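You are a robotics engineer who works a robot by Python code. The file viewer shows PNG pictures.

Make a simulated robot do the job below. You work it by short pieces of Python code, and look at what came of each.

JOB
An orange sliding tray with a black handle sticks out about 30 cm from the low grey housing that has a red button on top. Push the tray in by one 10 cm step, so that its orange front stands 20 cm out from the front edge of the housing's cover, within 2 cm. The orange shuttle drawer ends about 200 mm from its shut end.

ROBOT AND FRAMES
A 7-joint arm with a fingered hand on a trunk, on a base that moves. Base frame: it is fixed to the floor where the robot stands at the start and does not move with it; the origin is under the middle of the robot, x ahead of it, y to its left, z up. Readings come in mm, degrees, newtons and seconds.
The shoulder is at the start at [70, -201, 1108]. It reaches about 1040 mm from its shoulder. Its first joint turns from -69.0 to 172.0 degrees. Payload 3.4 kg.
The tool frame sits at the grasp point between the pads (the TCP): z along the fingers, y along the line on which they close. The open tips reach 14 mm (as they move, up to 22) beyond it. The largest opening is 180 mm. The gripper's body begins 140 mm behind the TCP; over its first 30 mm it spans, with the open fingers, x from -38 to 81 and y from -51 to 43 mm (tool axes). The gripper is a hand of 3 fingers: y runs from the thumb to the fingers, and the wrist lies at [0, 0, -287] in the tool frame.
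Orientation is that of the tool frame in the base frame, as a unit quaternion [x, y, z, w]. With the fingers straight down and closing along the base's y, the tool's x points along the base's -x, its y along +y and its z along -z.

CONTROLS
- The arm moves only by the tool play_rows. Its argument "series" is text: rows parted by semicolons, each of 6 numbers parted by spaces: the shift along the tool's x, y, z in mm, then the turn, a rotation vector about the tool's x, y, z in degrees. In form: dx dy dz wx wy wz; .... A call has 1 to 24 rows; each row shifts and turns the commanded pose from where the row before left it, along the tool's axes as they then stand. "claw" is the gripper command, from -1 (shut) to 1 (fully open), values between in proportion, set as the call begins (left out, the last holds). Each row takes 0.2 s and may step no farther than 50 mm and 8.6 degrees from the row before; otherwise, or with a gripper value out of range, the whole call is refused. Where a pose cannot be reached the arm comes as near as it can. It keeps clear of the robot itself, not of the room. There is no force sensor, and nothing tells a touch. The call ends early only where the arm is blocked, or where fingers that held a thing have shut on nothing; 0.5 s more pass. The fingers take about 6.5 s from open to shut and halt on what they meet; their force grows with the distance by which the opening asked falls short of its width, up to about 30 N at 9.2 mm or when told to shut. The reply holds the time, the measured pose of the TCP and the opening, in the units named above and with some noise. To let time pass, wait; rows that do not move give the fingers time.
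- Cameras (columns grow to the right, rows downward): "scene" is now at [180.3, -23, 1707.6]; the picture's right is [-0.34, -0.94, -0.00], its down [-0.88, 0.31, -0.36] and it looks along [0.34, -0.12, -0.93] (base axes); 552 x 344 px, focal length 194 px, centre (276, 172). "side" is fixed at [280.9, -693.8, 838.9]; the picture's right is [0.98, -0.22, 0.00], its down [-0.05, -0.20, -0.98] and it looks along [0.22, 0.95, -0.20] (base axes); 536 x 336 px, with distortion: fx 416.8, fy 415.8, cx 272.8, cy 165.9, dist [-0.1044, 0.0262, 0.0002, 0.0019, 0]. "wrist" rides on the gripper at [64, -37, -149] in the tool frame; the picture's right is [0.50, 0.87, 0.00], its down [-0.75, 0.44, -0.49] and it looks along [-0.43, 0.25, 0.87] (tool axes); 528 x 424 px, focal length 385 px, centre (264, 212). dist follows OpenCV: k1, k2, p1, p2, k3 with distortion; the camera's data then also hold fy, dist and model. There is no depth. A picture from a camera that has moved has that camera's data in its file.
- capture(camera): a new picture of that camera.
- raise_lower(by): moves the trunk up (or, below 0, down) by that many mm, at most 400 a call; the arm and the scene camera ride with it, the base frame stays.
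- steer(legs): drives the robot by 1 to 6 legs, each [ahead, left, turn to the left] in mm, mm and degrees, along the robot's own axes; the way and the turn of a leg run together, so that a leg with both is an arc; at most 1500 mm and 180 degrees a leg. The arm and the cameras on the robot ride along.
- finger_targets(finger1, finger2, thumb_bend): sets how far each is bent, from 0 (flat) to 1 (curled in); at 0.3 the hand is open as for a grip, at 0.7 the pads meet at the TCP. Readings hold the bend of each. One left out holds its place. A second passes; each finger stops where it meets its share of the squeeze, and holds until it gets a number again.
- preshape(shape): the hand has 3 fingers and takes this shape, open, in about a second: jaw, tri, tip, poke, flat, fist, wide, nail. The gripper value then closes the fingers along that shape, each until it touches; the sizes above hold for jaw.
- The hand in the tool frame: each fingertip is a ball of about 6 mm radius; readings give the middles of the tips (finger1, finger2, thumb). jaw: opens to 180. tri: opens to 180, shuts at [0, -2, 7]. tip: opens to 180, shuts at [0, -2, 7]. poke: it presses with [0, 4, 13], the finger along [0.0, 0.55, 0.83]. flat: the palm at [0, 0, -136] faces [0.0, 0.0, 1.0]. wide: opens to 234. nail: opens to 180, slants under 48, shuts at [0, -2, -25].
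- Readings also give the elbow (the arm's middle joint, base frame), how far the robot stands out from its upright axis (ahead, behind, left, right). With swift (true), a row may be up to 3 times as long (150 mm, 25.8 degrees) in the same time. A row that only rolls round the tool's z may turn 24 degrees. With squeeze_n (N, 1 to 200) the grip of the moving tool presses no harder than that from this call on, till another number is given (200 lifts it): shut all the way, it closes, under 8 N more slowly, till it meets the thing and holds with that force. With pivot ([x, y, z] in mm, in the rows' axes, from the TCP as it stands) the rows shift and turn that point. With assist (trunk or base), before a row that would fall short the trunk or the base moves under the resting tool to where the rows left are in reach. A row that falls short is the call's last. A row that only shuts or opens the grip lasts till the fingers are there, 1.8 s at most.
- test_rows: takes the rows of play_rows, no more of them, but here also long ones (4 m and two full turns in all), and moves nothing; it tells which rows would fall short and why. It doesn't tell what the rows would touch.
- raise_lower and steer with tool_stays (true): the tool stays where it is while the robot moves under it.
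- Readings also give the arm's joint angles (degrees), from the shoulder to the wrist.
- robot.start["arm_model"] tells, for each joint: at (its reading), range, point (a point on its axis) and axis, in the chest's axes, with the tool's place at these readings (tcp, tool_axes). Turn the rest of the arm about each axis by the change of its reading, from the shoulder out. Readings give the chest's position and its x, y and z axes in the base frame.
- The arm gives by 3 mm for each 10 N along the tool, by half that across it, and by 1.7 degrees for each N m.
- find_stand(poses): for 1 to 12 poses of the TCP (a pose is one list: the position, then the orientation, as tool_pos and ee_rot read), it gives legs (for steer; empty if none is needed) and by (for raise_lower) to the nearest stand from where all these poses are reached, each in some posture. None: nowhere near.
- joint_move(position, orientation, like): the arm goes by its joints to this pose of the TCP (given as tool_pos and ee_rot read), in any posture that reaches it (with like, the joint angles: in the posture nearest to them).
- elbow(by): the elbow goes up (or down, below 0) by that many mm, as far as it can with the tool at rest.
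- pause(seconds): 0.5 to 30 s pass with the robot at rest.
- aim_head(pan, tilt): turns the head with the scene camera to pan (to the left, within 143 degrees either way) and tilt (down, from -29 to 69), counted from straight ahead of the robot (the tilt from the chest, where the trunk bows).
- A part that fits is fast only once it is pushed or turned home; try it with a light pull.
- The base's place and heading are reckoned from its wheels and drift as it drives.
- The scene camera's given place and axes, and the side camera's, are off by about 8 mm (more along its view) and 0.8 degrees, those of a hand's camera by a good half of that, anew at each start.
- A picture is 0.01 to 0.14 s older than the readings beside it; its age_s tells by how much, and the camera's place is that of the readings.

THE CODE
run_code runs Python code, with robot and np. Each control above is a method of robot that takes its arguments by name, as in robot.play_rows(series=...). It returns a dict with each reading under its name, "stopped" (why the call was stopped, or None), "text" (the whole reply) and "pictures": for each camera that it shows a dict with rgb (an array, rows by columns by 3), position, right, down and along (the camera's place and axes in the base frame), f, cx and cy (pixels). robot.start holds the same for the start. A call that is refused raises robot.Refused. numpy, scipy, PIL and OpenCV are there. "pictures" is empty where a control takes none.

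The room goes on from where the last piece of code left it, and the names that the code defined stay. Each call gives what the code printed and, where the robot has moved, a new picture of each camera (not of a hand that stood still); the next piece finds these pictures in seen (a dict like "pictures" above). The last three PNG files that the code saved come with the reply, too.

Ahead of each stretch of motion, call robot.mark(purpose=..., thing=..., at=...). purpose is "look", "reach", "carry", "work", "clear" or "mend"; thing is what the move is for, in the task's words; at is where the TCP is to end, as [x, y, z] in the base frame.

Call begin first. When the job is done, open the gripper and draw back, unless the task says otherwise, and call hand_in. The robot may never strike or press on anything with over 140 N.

Request:
begin()

```text
The code runs in /workdir/runs/start0.
t: 0.0
tool_pos: [427.2, 119.6, 765.7]
ee_rot: [-0.001, 1.0, 0.001, 0.0]
width: 179.7
shape: jaw
bend: [0.3, 0.3, 0.3]
fingertips: [[82.5, 47.9, 7.0], [-82.8, 48.0, 5.8], [-0.1, -95.9, 6.6]]
joint angles: [68.0, 7.2, -72.8, 120.3, 66.9, -115.3, 12.9]
elbow: [403.6, -216.6, 913.1]
trunk travel left (down, up): [-217.0, 325.0]
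robot x, y, heading: [-1.5, -5.1, 0.1]
stands out: [519.0, 280.0, 267.0, 299.0]
chest position: [53.2, -2.9, 1110.7]
chest axes: [[0.9854, 0.0003, -0.17], [0.0, 1.0, 0.0017], [0.17, -0.0017, 0.9854]]
head pan, tilt: [-19.6, 68.8]
at 0 s; pictures: scene, wrist, side
```

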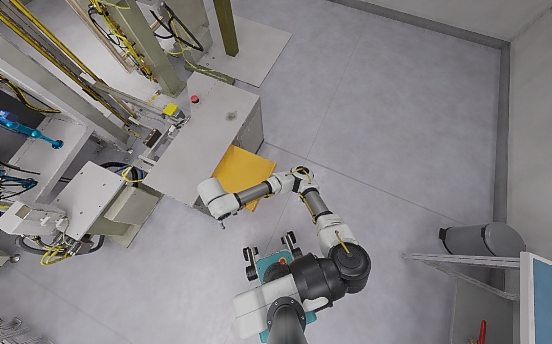

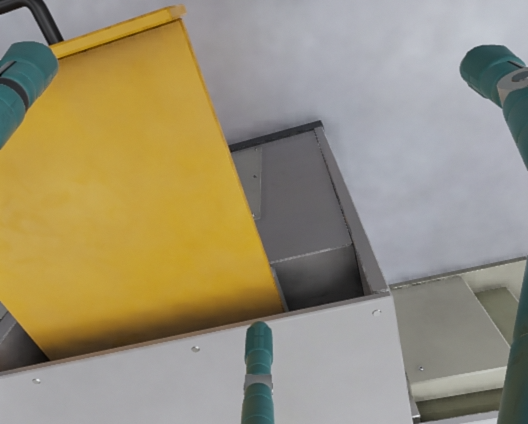

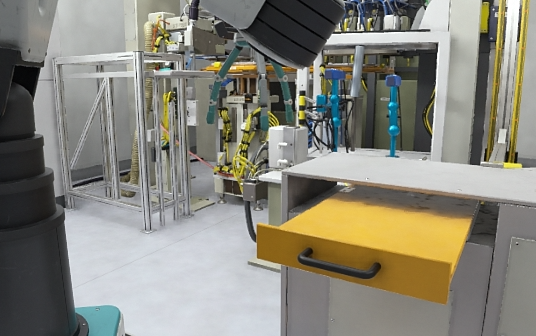

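```python
from PIL import Image
import cv2
P=robot.start['pictures']
for k,v in P.items():
    print(k,{a:b for a,b in v.items() if a!='rgb'})
    im=Image.fromarray(v['rgb']); im.resize((im.width*3,im.height*3),Image.LANCZOS).save(f'{k}0.png')
print(robot.start['arm_model'])
print([k for k in robot.start])
```

```text
scene {'position': array([ 180.3,  -23. , 1707.6]), 'right': array([-3.350e-01, -9.422e-01, -4.000e-04]), 'down': array([-0.8795,  0.3129, -0.3585]), 'along': array([ 0.3379, -0.1198, -0.9335]), 'f': 193.7, 'cx': 276.0, 'cy': 172.0, 'age_s': 0.033}
wrist {'position': array([362.3,  82.8, 913.6]), 'right': array([-0.4988,  0.8668,  0.0027]), 'down': array([0.755 , 0.433 , 0.4926]), 'along': array([ 0.4257,  0.2477, -0.8703]), 'f': 385.4, 'cx': 264.0, 'cy': 212.0, 'age_s': 0.043}
side {'position': array([ 280.9, -693.8,  838.9]), 'right': array([ 0.9754, -0.2205,  0.    ]), 'down': array([-0.0452, -0.1999, -0.9788]), 'along': array([ 0.2158,  0.9547, -0.2049]), 'f': 416.8, 'cx': 272.8, 'cy': 165.9, 'fy': 415.8, 'dist': array([-0.1044,  0.0262,  0.0002,  0.0019,  0.    ]), 'model': 'radial', 'age_s': 0.048}
{'at': [68.01, 7.24, -72.77, 120.26, 66.86, -115.25, 12.95], 'range': [[-66.0, 170.0], [-23.0, 147.0], [-147.0, 147.0], [2.0, 144.0], [-164.0, 164.0], [-115.0, 115.0], [-172.0, 172.0]], 'point': [[15.7, -124.1, 0.3], [15.7, -199.0, 0.4], [122.0, -213.7, -42.0], [377.3, -217.4, -133.8], [375.4, -105.3, -96.7], [373.3, 122.7, 6.9], [382.8, 122.6, -47.2]], 'axis': [[-0.0003, -1.0, 0.0017], [-0.371, -0.0015, -0.9286], [0.9212, -0.1269, -0.3678], [0.3196, -0.2924, 0.9013], [-0.2726, 0.8826, 0.383], [0.9601, 0.2236, 0.1681], [0.1731, -0.0025, -0.9849]], 'slides': [False, False, False, False, False, False, False], 'tcp': [423.0, 122.0, -276.0], 'tool_axes': [[-0.9849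, 0.0005, -0.1731], [0.0009, 1.0, -0.0024], [0.1731, -0.0025, -0.9849]]}
['stopped', 'text', 't', 'tool_pos', 'ee_rot', 'width', 'shape', 'bend', 'fingertips', 'joint angles', 'elbow', 'trunk travel left (down, up)', 'robot x, y, heading', 'stands out', 'chest position', 'chest axes', 'head pan, tilt', 'pictures', 'arm_model']
at 0 s; pictures: scene0.png, wrist0.png, side0.png
```

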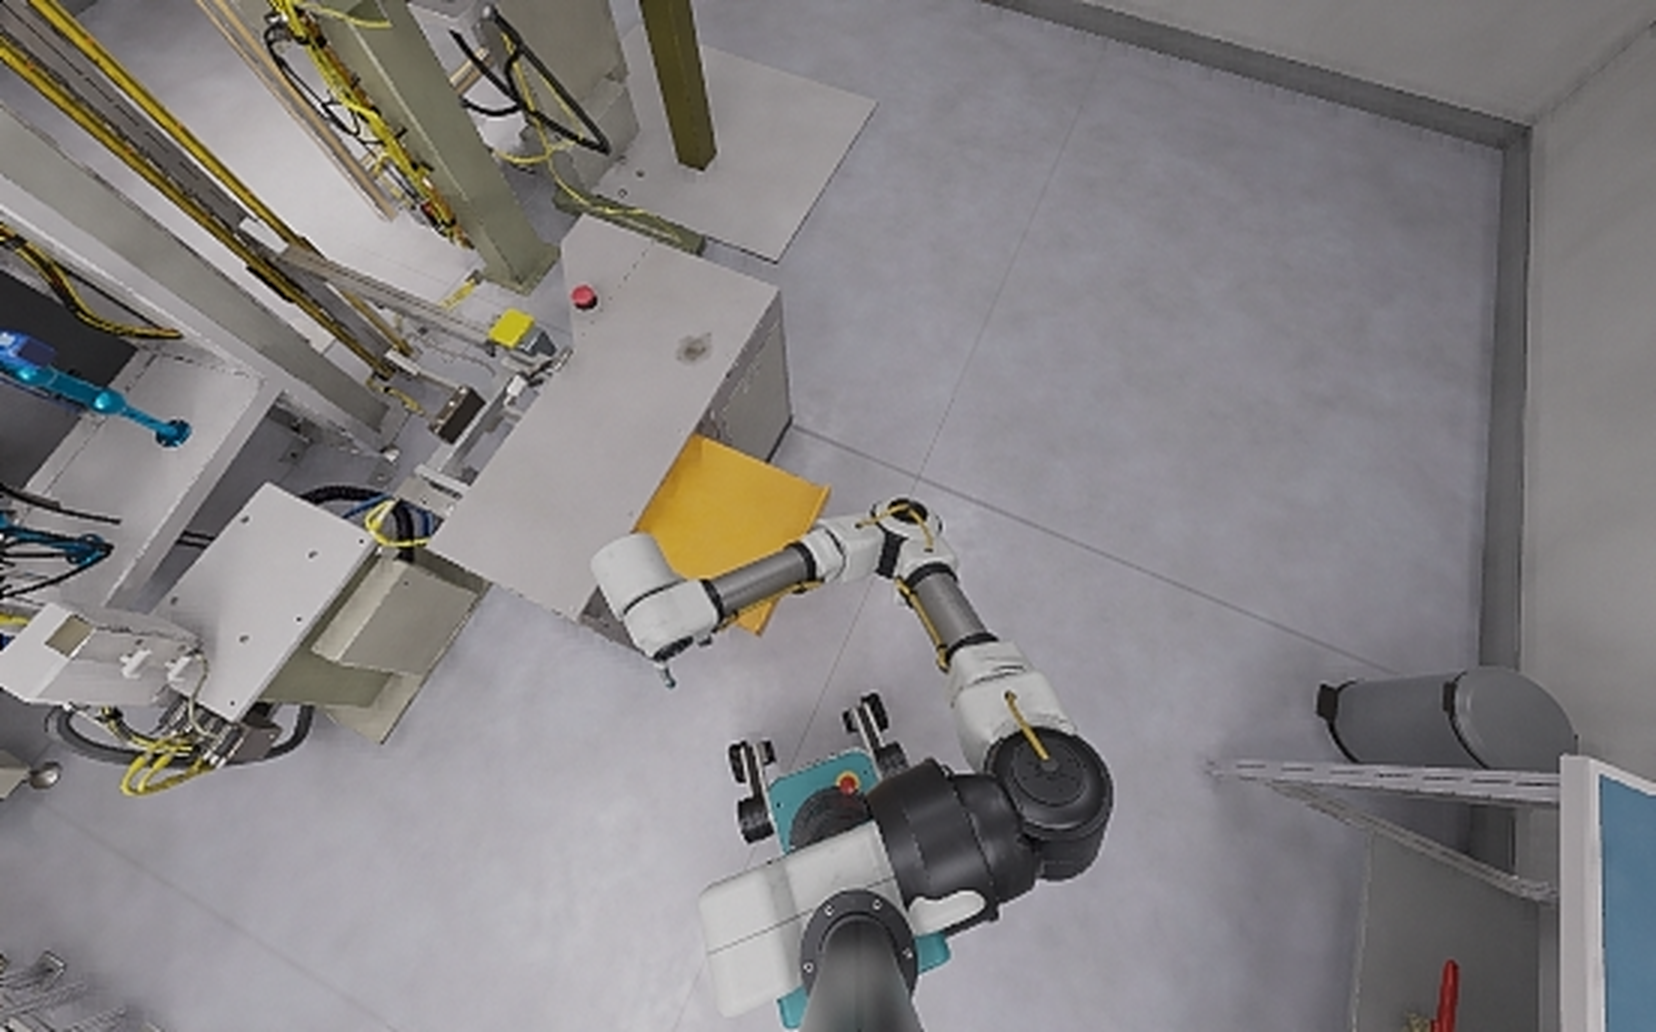

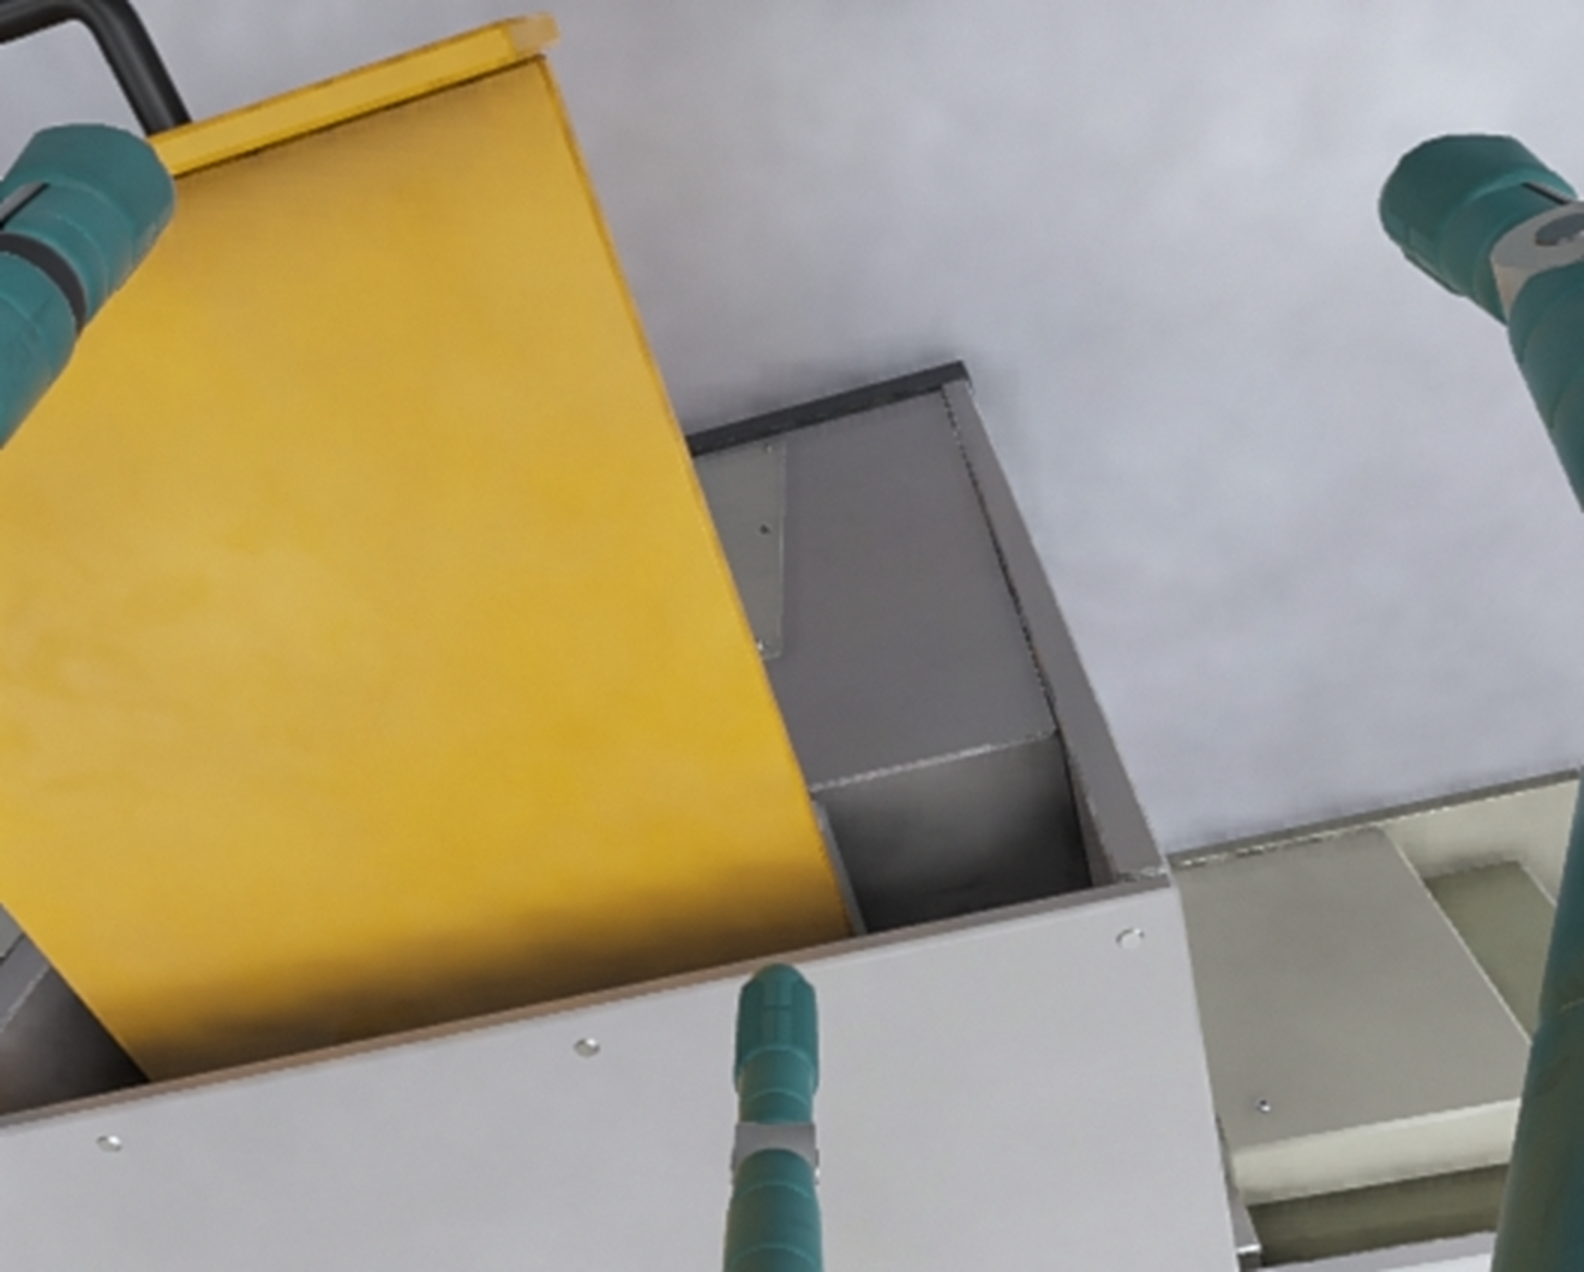

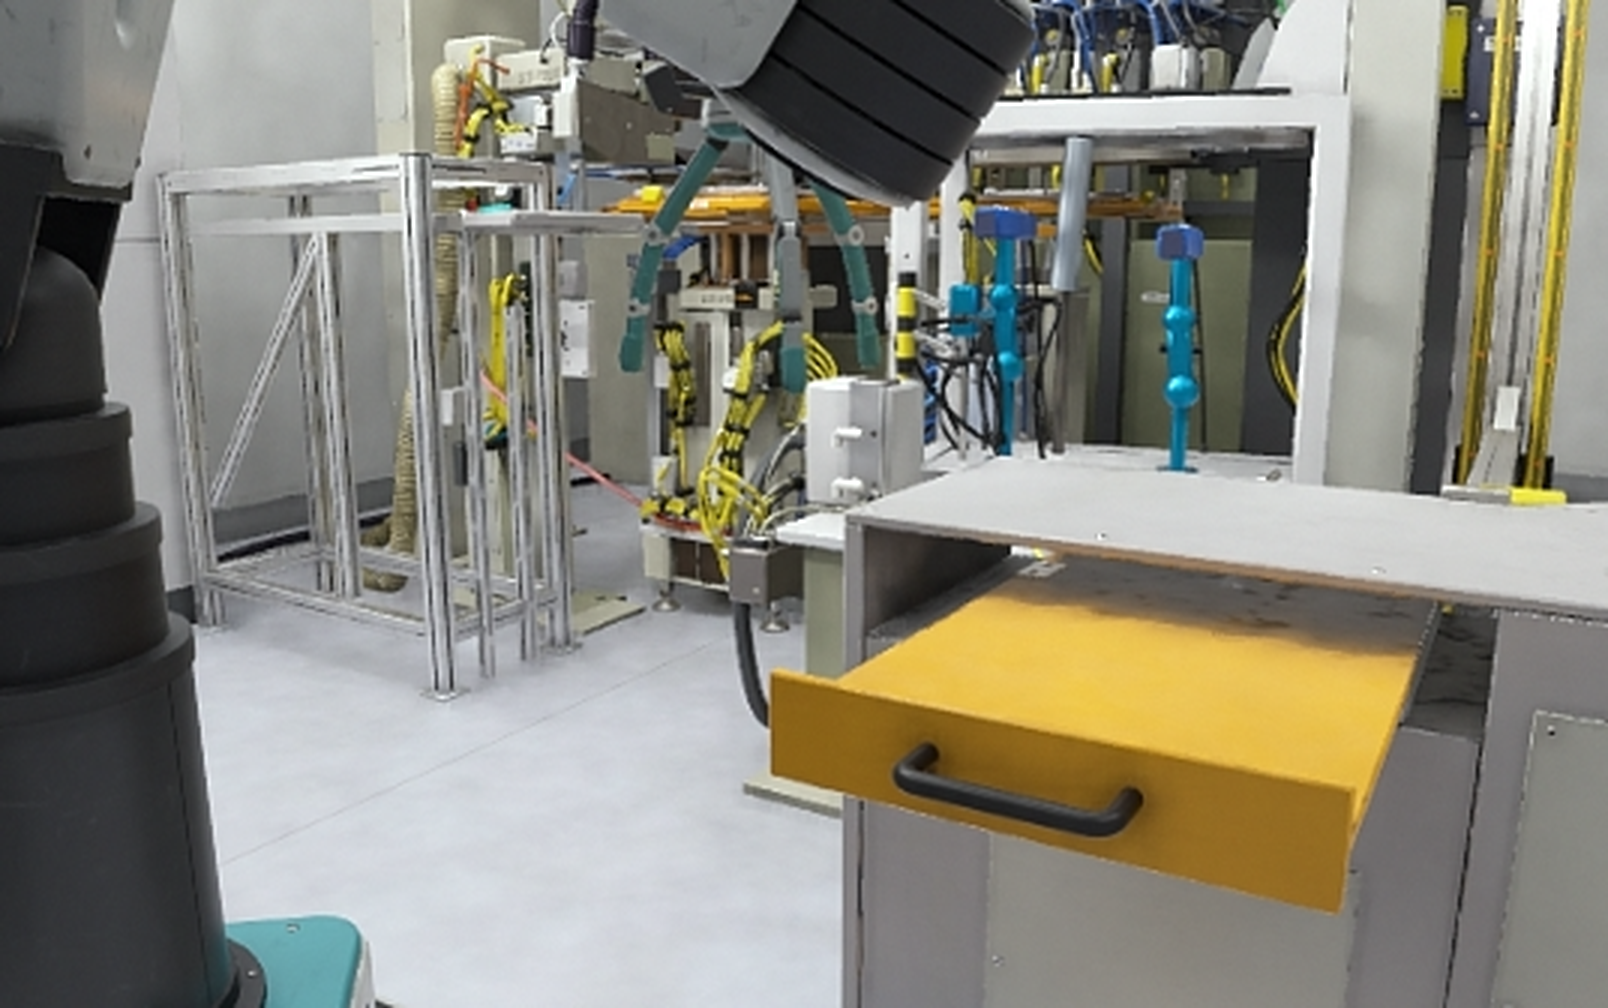

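```python
np.set_printoptions(precision=1,suppress=True)
def ray(c,u,v):
    if 'dist' in c:
        K=np.array([[c['f'],0,c['cx']],[0,c['fy'],c['cy']],[0,0,1]])
        x,y=cv2.undistortPoints(np.array([[[u,v]]],float),K,np.array(c['dist']))[0,0]
    else: x,y=(u-c['cx'])/c['f'],(v-c['cy'])/c['f']
    d=x*c['right']+y*c['down']+c['along']; return np.array(c['position']),d/np.linalg.norm(d)
def proj(c,p):
    q=np.array(p)-c['position']; x,y,z=q@c['right'],q@c['down'],q@c['along']; x/=z;y/=z
    if 'dist' in c:
        k1,k2,p1,p2,k3=c['dist']; r=x*x+y*y; s=1+k1*r+k2*r*r
        x,y=x*s+2*p1*x*y+p2*(r+2*x*x),y*s+p1*(r+2*y*y)+2*p2*x*y
    return np.array([c['f']*x+c['cx'],c.get('fy',c['f'])*y+c['cy']])
def tri(rs):
    A=sum(np.eye(3)-np.outer(d,d) for o,d in rs); b=sum((np.eye(3)-np.outer(d,d))@o for o,d in rs)
    p=np.linalg.solve(A,b); return p,np.array([np.linalg.norm(np.cross(p-o,d)) for o,d in rs])
def onz(r,z): o,d=r; return o+d*(z-o[2])/d[2]
pts={'A':dict(wrist=(1172,886),side=(848,513),scene=(578,620)),
'B':dict(wrist=(553,16),side=(773,672),scene=(760,635)),
'C':dict(side=(1352,790),scene=(829,487)),
'D':dict(side=(1003,457),scene=(428,546)),
's2':dict(wrist=(587,1047),side=(1101,536)),
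's3':dict(wrist=(109,1142),side=(1378,570))}
for n,o in pts.items():
    print(n,*tri([ray(P[k],u/3,v/3) for k,(u,v) in o.items()]))
def crop(c,box,s,name):
    im=Image.fromarray(c['rgb']).crop(box); im.resize((im.width*s,im.height*s),Image.BICUBIC).save(name)
crop(P['side'],(245,140,505,320),6,'a.png')
crop(P['scene'],(170,120,300,240),10,'b.png')
crop(P['wrist'],(0,0,220,110),7,'c.png')
```

```text
A [542.6 352.4 595.9] [6.9 3.7 5. ]
B [406.2  35.2 571.8] [ 6.8 10.2  4.9]
C [ 660.7 -196.4  568.2] [6.1 6.1]
D [790.6 613.7 595.7] [0.7 0.7]
s2 [709.8 192.5 606.2] [1.2 1.2]
s3 [858.3  47.3 606.2] [2. 2.]
at 0 s; pictures: a.png, b.png, c.png
```

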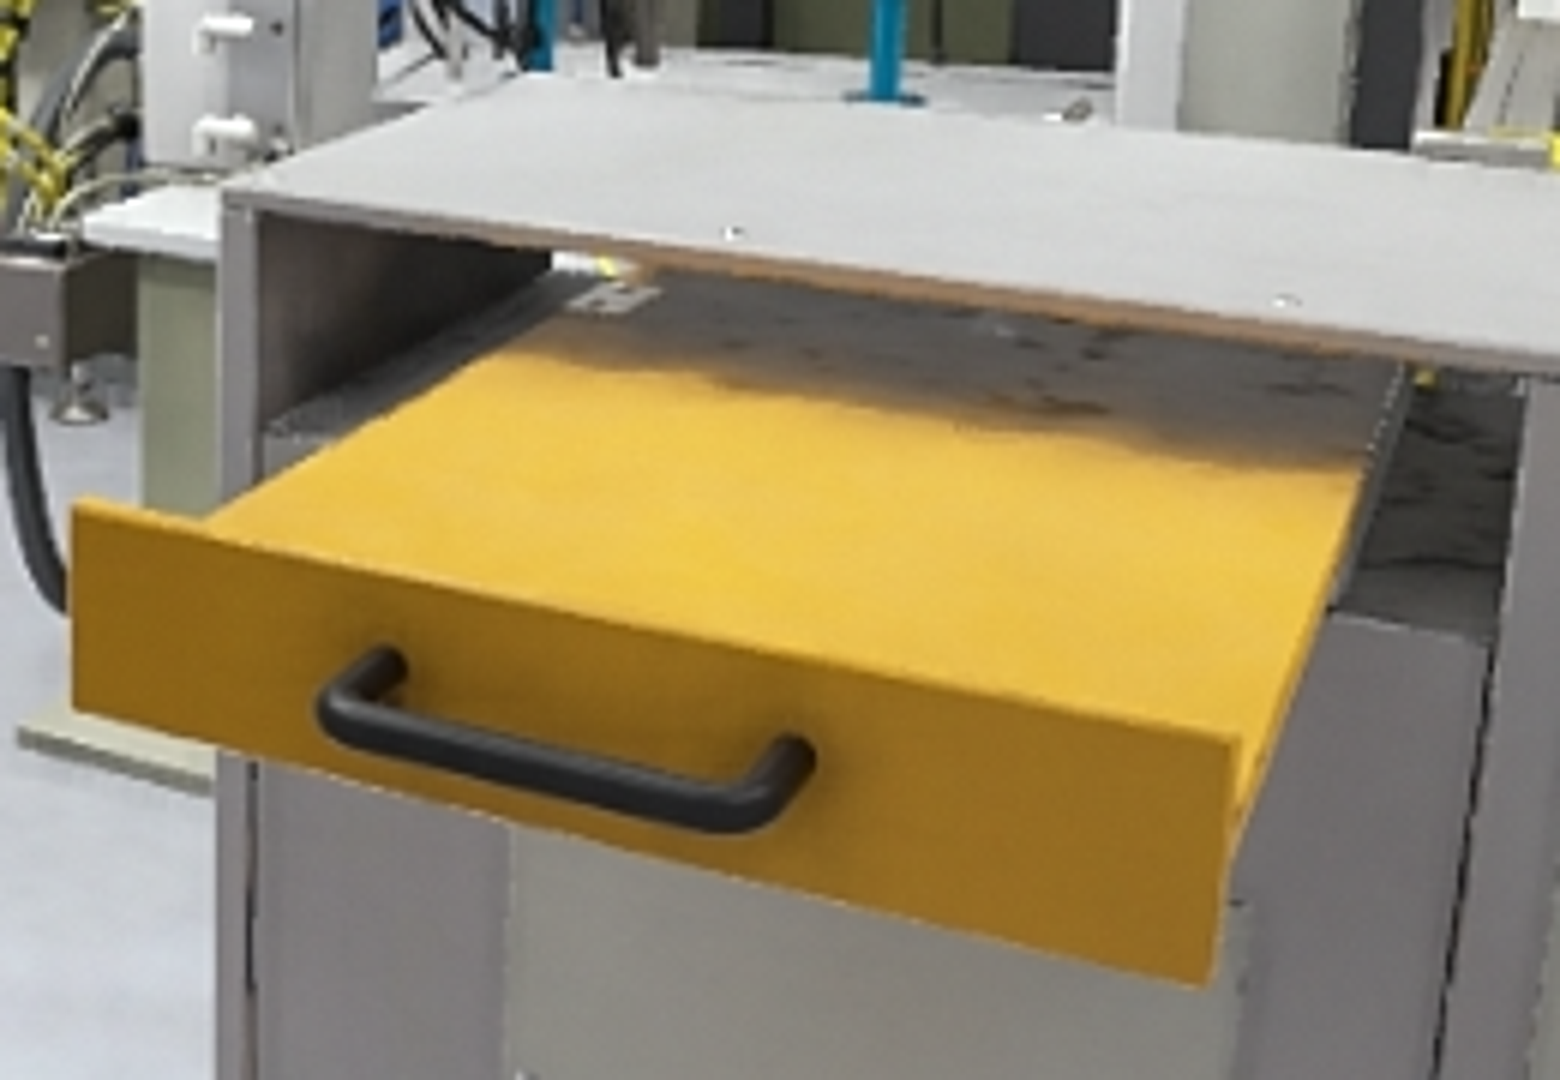

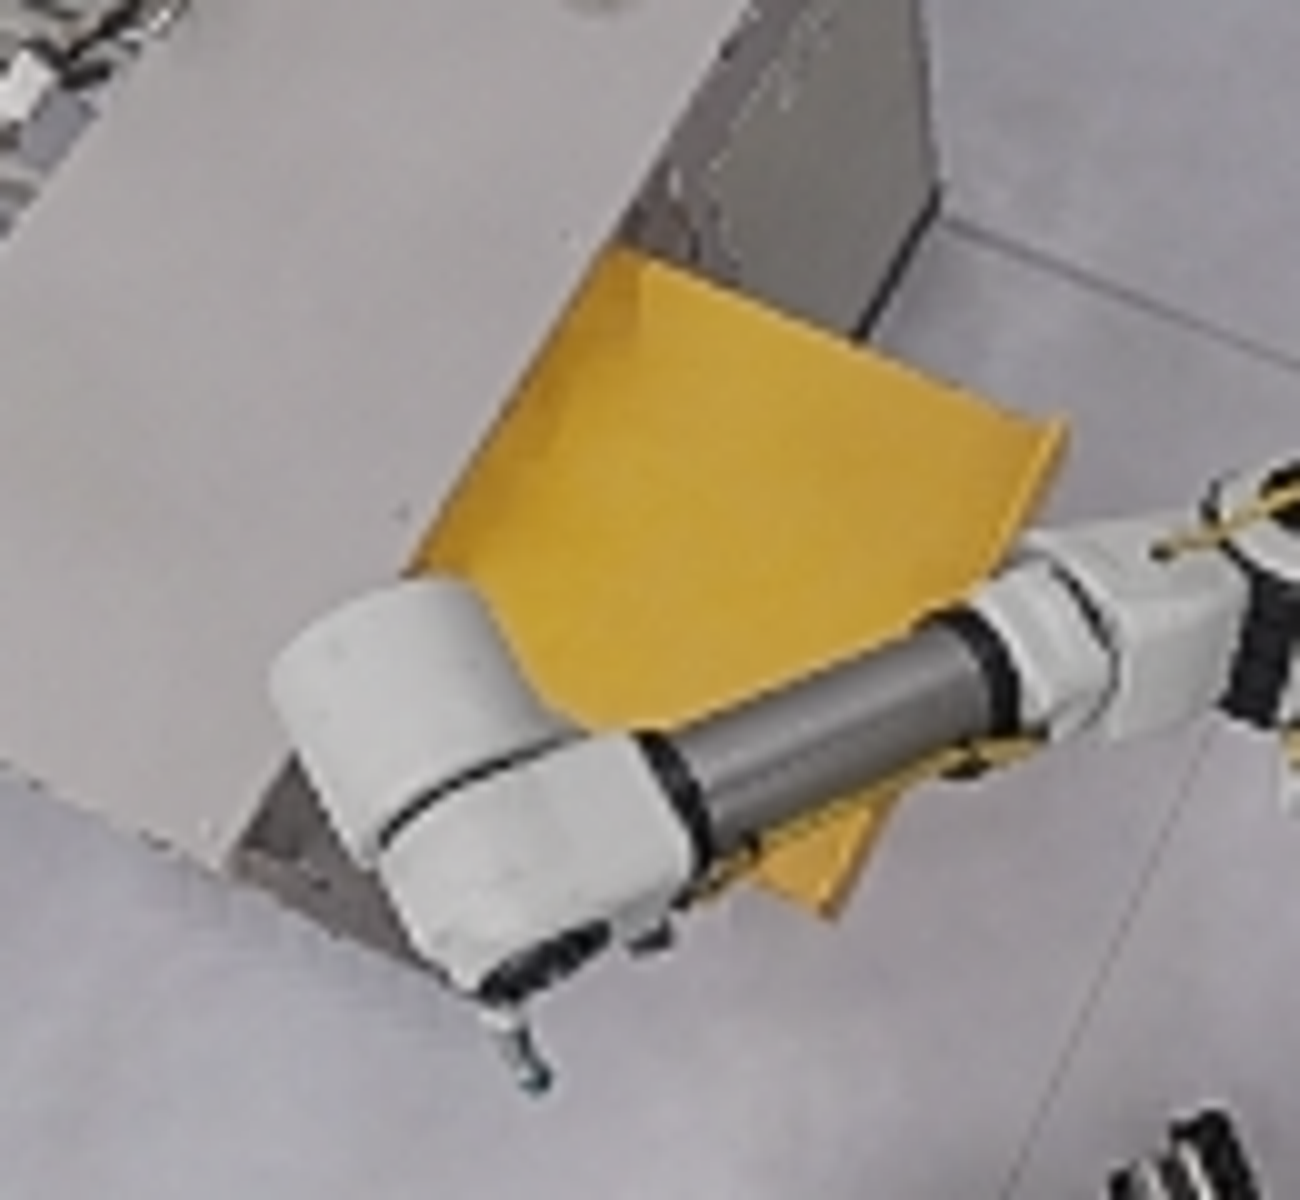

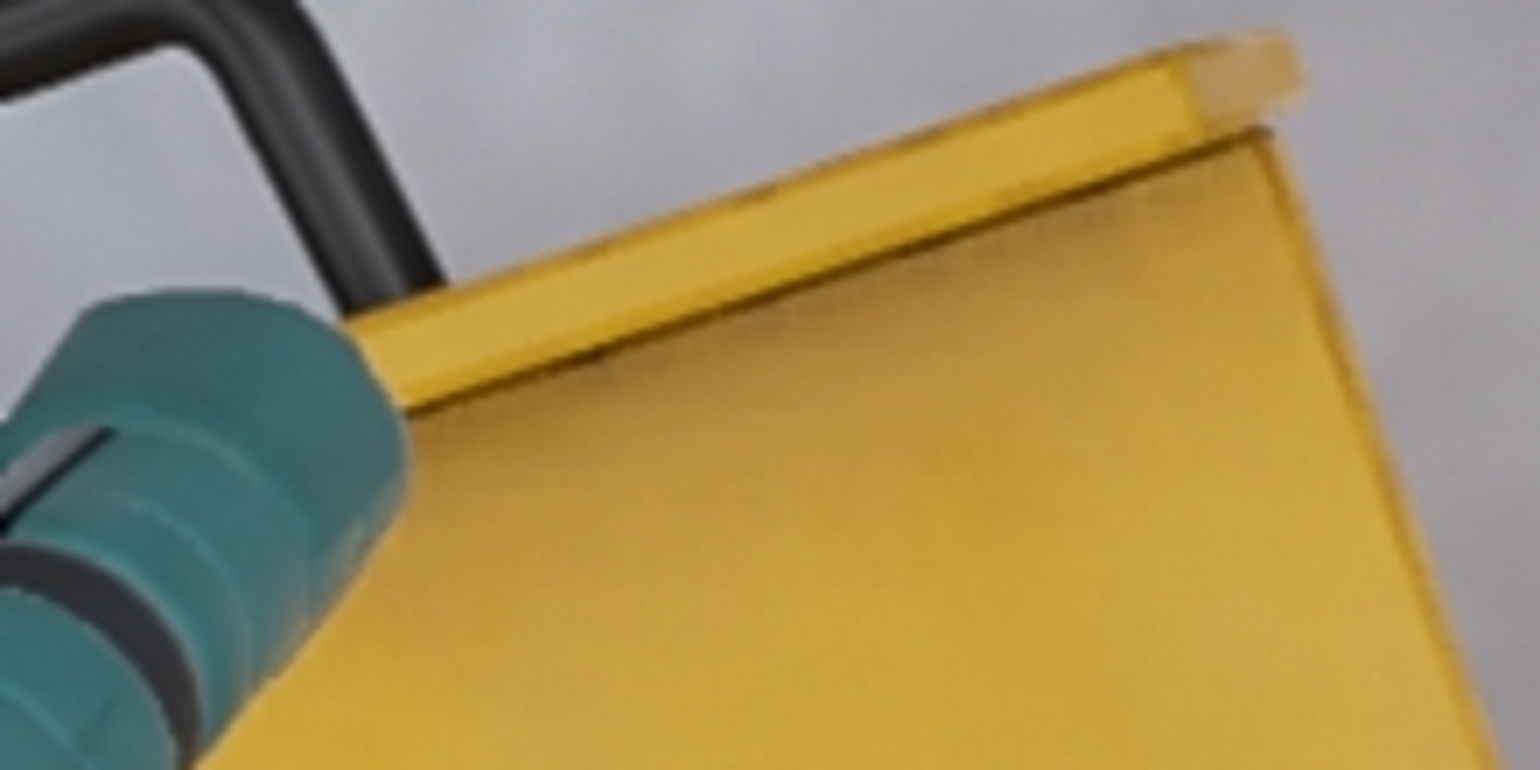

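```python
from scipy.optimize import least_squares
from scipy.spatial.transform import Rotation as Rot, Slerp
S=lambda x,y:(245+x/6,140+y/6); C=lambda x,y:(170+x/10,120+y/10); T=lambda x,y:(x/3,y/3)
init=dict(x=542,y=352,yaw=-44,h=600,d=360,L=1000,a1=20,a2=230,a3=440,a4=650,m=20,b=120,c=460,s0=300,zt=570,zb=500,hb=220,hc=360,hz=535,ho=40)
def frame(q):
    a=np.radians(q['yaw']); u=np.array([np.cos(a),np.sin(a),0]); n=np.array([np.sin(a),-np.cos(a),0]); return np.array([q['x'],q['y'],0]),u,n
def W(q,a,b,z):
    o,u,n=frame(q); return o+a*u+b*n+[0,0,z]
obs=[]
def add(f,PP=P,w=1,**kw):
    for k,uv in kw.items(): obs.append((f,k,PP[k],np.array(uv),w))
add(lambda q:W(q,0,0,q['h']),wrist=T(1172,886),side=S(222,192),scene=C(222,868))
add(lambda q:W(q,0,-q['d'],q['h']),side=S(525,73),scene=T(428,546))
add(lambda q:W(q,q['L'],0,q['h']),scene=T(778,288))
add(lambda q:W(q,q['a1'],-q['m'],q['h']+1),wrist=T(1130,938))
add(lambda q:W(q,q['a2'],-q['m'],q['h']+1),wrist=T(587,1047),side=S(733,233))
add(lambda q:W(q,q['a3'],-q['m'],q['h']+1),wrist=T(109,1142),side=S(1287,300),scene=C(403,513))
add(lambda q:W(q,q['a4'],-q['m'],q['h']+1),scene=C(567,236))
add(lambda q:W(q,q['b'],q['s0'],q['zt']),wrist=(167.1,7.1),side=S(73,506),scene=C(825,908))
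add(lambda q:W(q,q['b'],q['s0'],q['zb']),wrist=(184,4),side=S(73,708))
add(lambda q:W(q,q['c'],q['s0'],q['zt']),side=S(1230,742),scene=C(1063,418))
add(lambda q:W(q,q['c'],q['s0'],q['zb']),side=S(1207,988))
add(lambda q:W(q,q['hb'],q['s0'],q['hz']),side=S(390,665))
add(lambda q:W(q,q['hc'],q['s0'],q['hz']),side=S(795,757))
add(lambda q:W(q,q['hb'],q['s0']+q['ho'],q['hz']),w=.5,side=S(322,708))
add(lambda q:W(q,q['hc'],q['s0']+q['ho'],q['hz']),w=.5,side=S(750,818))
st=robot.start
R0=Rot.from_quat(st['ee_rot']); tips=[np.array(st['tool_pos'])+R0.apply(t) for t in st['fingertips']]
for t in tips: print(t,[ (k,proj(P[k],t)*3) for k in P])
add(lambda q:tips[0],side=T(631,363),scene=C(537,1080),w=.7)
add(lambda q:tips[1],side=T(870,361),wrist=T(778,990),w=.5)
add(lambda q:tips[2],side=T(793,384),w=.7)
cams=['scene','wrist','side']
def corr(c,e):
    M=np.array([c['right'],c['down'],c['along']]).T; M2=M@Rot.from_rotvec(np.radians(e[3:])).as_matrix()
    d=dict(c); d['position']=c['position']+M@e[:3]; d['right'],d['down'],d['along']=M2.T; return d
def fit(verbose=True):
    keys=list(init)
    def un(x): return dict(zip(keys,x)),{k:x[len(keys)+6*i:len(keys)+6*i+6] for i,k in enumerate(cams)}
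    def res(x):
        q,E=un(x); r=[]
        for f,k,c,uv,w in obs: r+=list((proj(corr(c,E[k]),f(q))-uv)*w/.6)
        for k in cams:
            s=.55 if k=='wrist' else 1
            r+=list(E[k]/(s*np.array([6,6,10,.6,.6,.6])))
        return np.array(r)
    o=least_squares(res,np.r_[[init[k] for k in keys],np.zeros(18)])
    sd=np.sqrt(np.diag(np.linalg.pinv(o.jac.T@o.jac))); q,E=un(o.x)
    if verbose:
        print({k:(round(q[k],1),round(s,1)) for k,s in zip(keys,sd)}); print(E); print(o.fun[:-18].reshape(-1,2).T)
    return q,E
q,E=fit(); print(frame(q)); print(W(q,(q['hb']+q['hc'])/2,q['s0']+q['ho'],q['hz']))
```

```text
[344.6 167.3 758.8] [('scene', array([679.9, 677.5])), ('wrist', array([1429.6,  222.3])), ('side', array([631.9, 356.9]))]
[509.9 167.8 760. ] [('scene', array([655. , 581.4])), ('wrist', array([ 790. , 1021.7])), ('side', array([865.4, 350. ]))]
[427.5  23.7 758.9] [('scene', array([751.7, 598.8])), ('wrist', array([133.5, 224.6])), ('side', array([792.5, 375.7]))]
{'x': (np.float64(532.5), np.float64(1.8)), 'y': (np.float64(336.1), np.float64(2.7)), 'yaw': (np.float64(-44.6), np.float64(0.3)), 'h': (np.float64(614.0), np.float64(2.4)), 'd': (np.float64(340.7), np.float64(4.7)), 'L': (np.float64(943.4), np.float64(9.5)), 'a1': (np.float64(15.7), np.float64(0.8)), 'a2': (np.float64(215.0), np.float64(1.9)), 'a3': (np.float64(406.9), np.float64(3.3)), 'a4': (np.float64(478.3), np.float64(5.9)), 'm': (np.float64(19.9), np.float64(1.1)), 'b': (np.float64(127.6), np.float64(1.8)), 'c': (np.float64(450.1), np.float64(3.9)), 's0': (np.float64(300.9), np.float64(2.7)), 'zt': (np.float64(589.0), np.float64(2.0)), 'zb': (np.float64(524.5), np.float64(2.4)), 'hb': (np.float64(232.0), np.float64(2.7)), 'hc': (np.float64(346.7), np.float64(3.3)), 'hz':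 (np.float64(561.4), np.float64(2.2)), 'ho': (np.float64(37.0), np.float64(2.6))}
{'scene': array([  4.6,   4.1, -52.5,   1.2,   1.9,   1.5]), 'wrist': array([-2.8,  8.9,  6.1,  0.3,  1.1, -0.5]), 'side': array([-3.3, -3.5, 42.2,  0.4, -0. ,  0.3])}
[[ -1.3  -0.8  -1.2   5.9   0.3  -0.    0.3   0.1  -0.1   2.5  -6.5  20.2
    1.5   1.   -0.6  -7.2  -2.5   0.2   1.7 -10.9   0.5  -0.3   0.3   0.4
   -0.4  -1.6  -1.2   0.6   0.2   1.4]
 [  0.7  -1.    6.9  -0.3  11.4  -0.    1.4   0.3   1.   -0.7   0.2 -30.8
    0.9  -1.8  -0.3   1.8   0.8   0.3  -0.7   8.    0.6   0.2  -0.2   0.8
   -0.6   0.8   0.3  -1.2   0.4  -0.1]]
(array([532.5, 336.1,   0. ]), array([ 0.7, -0.7,  0. ]), array([-0.7, -0.7,  0. ]))
[ 501.3 -107.7  561.4]
at 0 s; pictures: none, as the robot has not moved
```

```python
obs=[o for o in obs if not (np.allclose(o[3],C(403,513)) or np.allclose(o[3],C(567,236)) or np.allclose(o[3],T(778,990)))]
init.pop('a4')
np.set_printoptions(legacy='1.25')
q,E=fit(); print(frame(q)); print(W(q,(q['hb']+q['hc'])/2,q['s0']+q['ho'],q['hz']))
def overlay(c,k,s,name,sc=3,extra=[]):
    cc=corr(c,E[k]); im=cv2.resize(c['rgb'],None,fx=sc,fy=sc,interpolation=cv2.INTER_CUBIC)
    def line(a,b,col):
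        ps=[a+(b-a)*t for t in np.linspace(0,1,30)]
        ps=[proj(cc,p)*sc-.5 for p in ps if (p-cc['position'])@cc['along']>40]
        if len(ps)>1: cv2.polylines(im,[np.round(np.array(ps)*16).astype(np.int32)],False,col,1,cv2.LINE_AA,4)
    w=lambda *a:W(q,*a)
    line(w(0,0,q['h']),w(q['L'],0,q['h']),(255,0,0)); line(w(0,0,q['h']),w(0,-q['d'],q['h']),(255,0,0)); line(w(0,0,q['h']),w(0,0,0),(255,0,0));line(w(q['L'],0,q['h']),w(q['L'],0,0),(255,0,0))
    cs=[w(q['b'],s,q['zt']),w(q['c'],s,q['zt']),w(q['c'],s,q['zb']),w(q['b'],s,q['zb'])]
    for i in range(4): line(cs[i],cs[(i+1)%4],(0,0,255))
    hs=[w(q['hb'],s,q['hz']),w(q['hb'],s+q['ho'],q['hz']),w(q['hc'],s+q['ho'],q['hz']),w(q['hc'],s,q['hz'])]
    for i in range(3): line(hs[i],hs[i+1],(0,255,0))
    for p in extra: cv2.circle(im,tuple(int(v) for v in proj(cc,p)*sc),4,(255,0,255),1)
    Image.fromarray(im).save(name)
for k in cams: overlay(P[k],k,q['s0'],k+'_o.png',extra=tips)
```

```text
{'x': (537.6, 2.2), 'y': (335.7, 4.4), 'yaw': (-43.9, 0.3), 'h': (609.4, 2.8), 'd': (340.0, 4.9), 'L': (863.8, 9.1), 'a1': (17.4, 0.9), 'a2': (224.0, 2.1), 'a3': (431.6, 3.8), 'm': (19.4, 1.2), 'b': (125.1, 1.9), 'c': (463.0, 4.2), 's0': (310.9, 3.0), 'zt': (579.9, 2.2), 'zb': (512.6, 2.8), 'hb': (234.1, 2.8), 'hc': (354.6, 3.5), 'hz': (551.5, 2.4), 'ho': (39.6, 2.8)}
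{'scene': array([ 0.5, -3.2,  9.6,  0.1,  0.7, -0.3]), 'wrist': array([ 0. ,  3.2,  0.7, -0.4, -0.2, -0.3]), 'side': array([-2.8, -1.3, -0.8,  0.3,  0.2,  0.1])}
[[-0.1 -0.4 -0.1  0.8  0.1  0.8 -0.   0.1  0.3  0.  -0.2  0.6 -0.6 -0.4
  -0.7  0.1  0.7  0.2 -0.7 -0.4  0.3  0.4 -0.2  0.6 -0.4 -1.2  0.3]
 [ 0.1 -1.7 -0.1  0.   1.3  0.5 -0.1 -0.2  0.7  0.3  0.7 -0.3  0.5 -0.8
   0.3  0.6 -0.5 -0.4 -0.3  0.2 -0.4  1.  -0.5  0.7 -0.7 -1.  -0.1]]
(array([537.6, 335.7,   0. ]), array([ 0.7, -0.7,  0. ]), array([-0.7, -0.7,  0. ]))
[ 506.6 -121.   551.5]
at 0 s; pictures: scene_o.png, wrist_o.png, side_o.png
```

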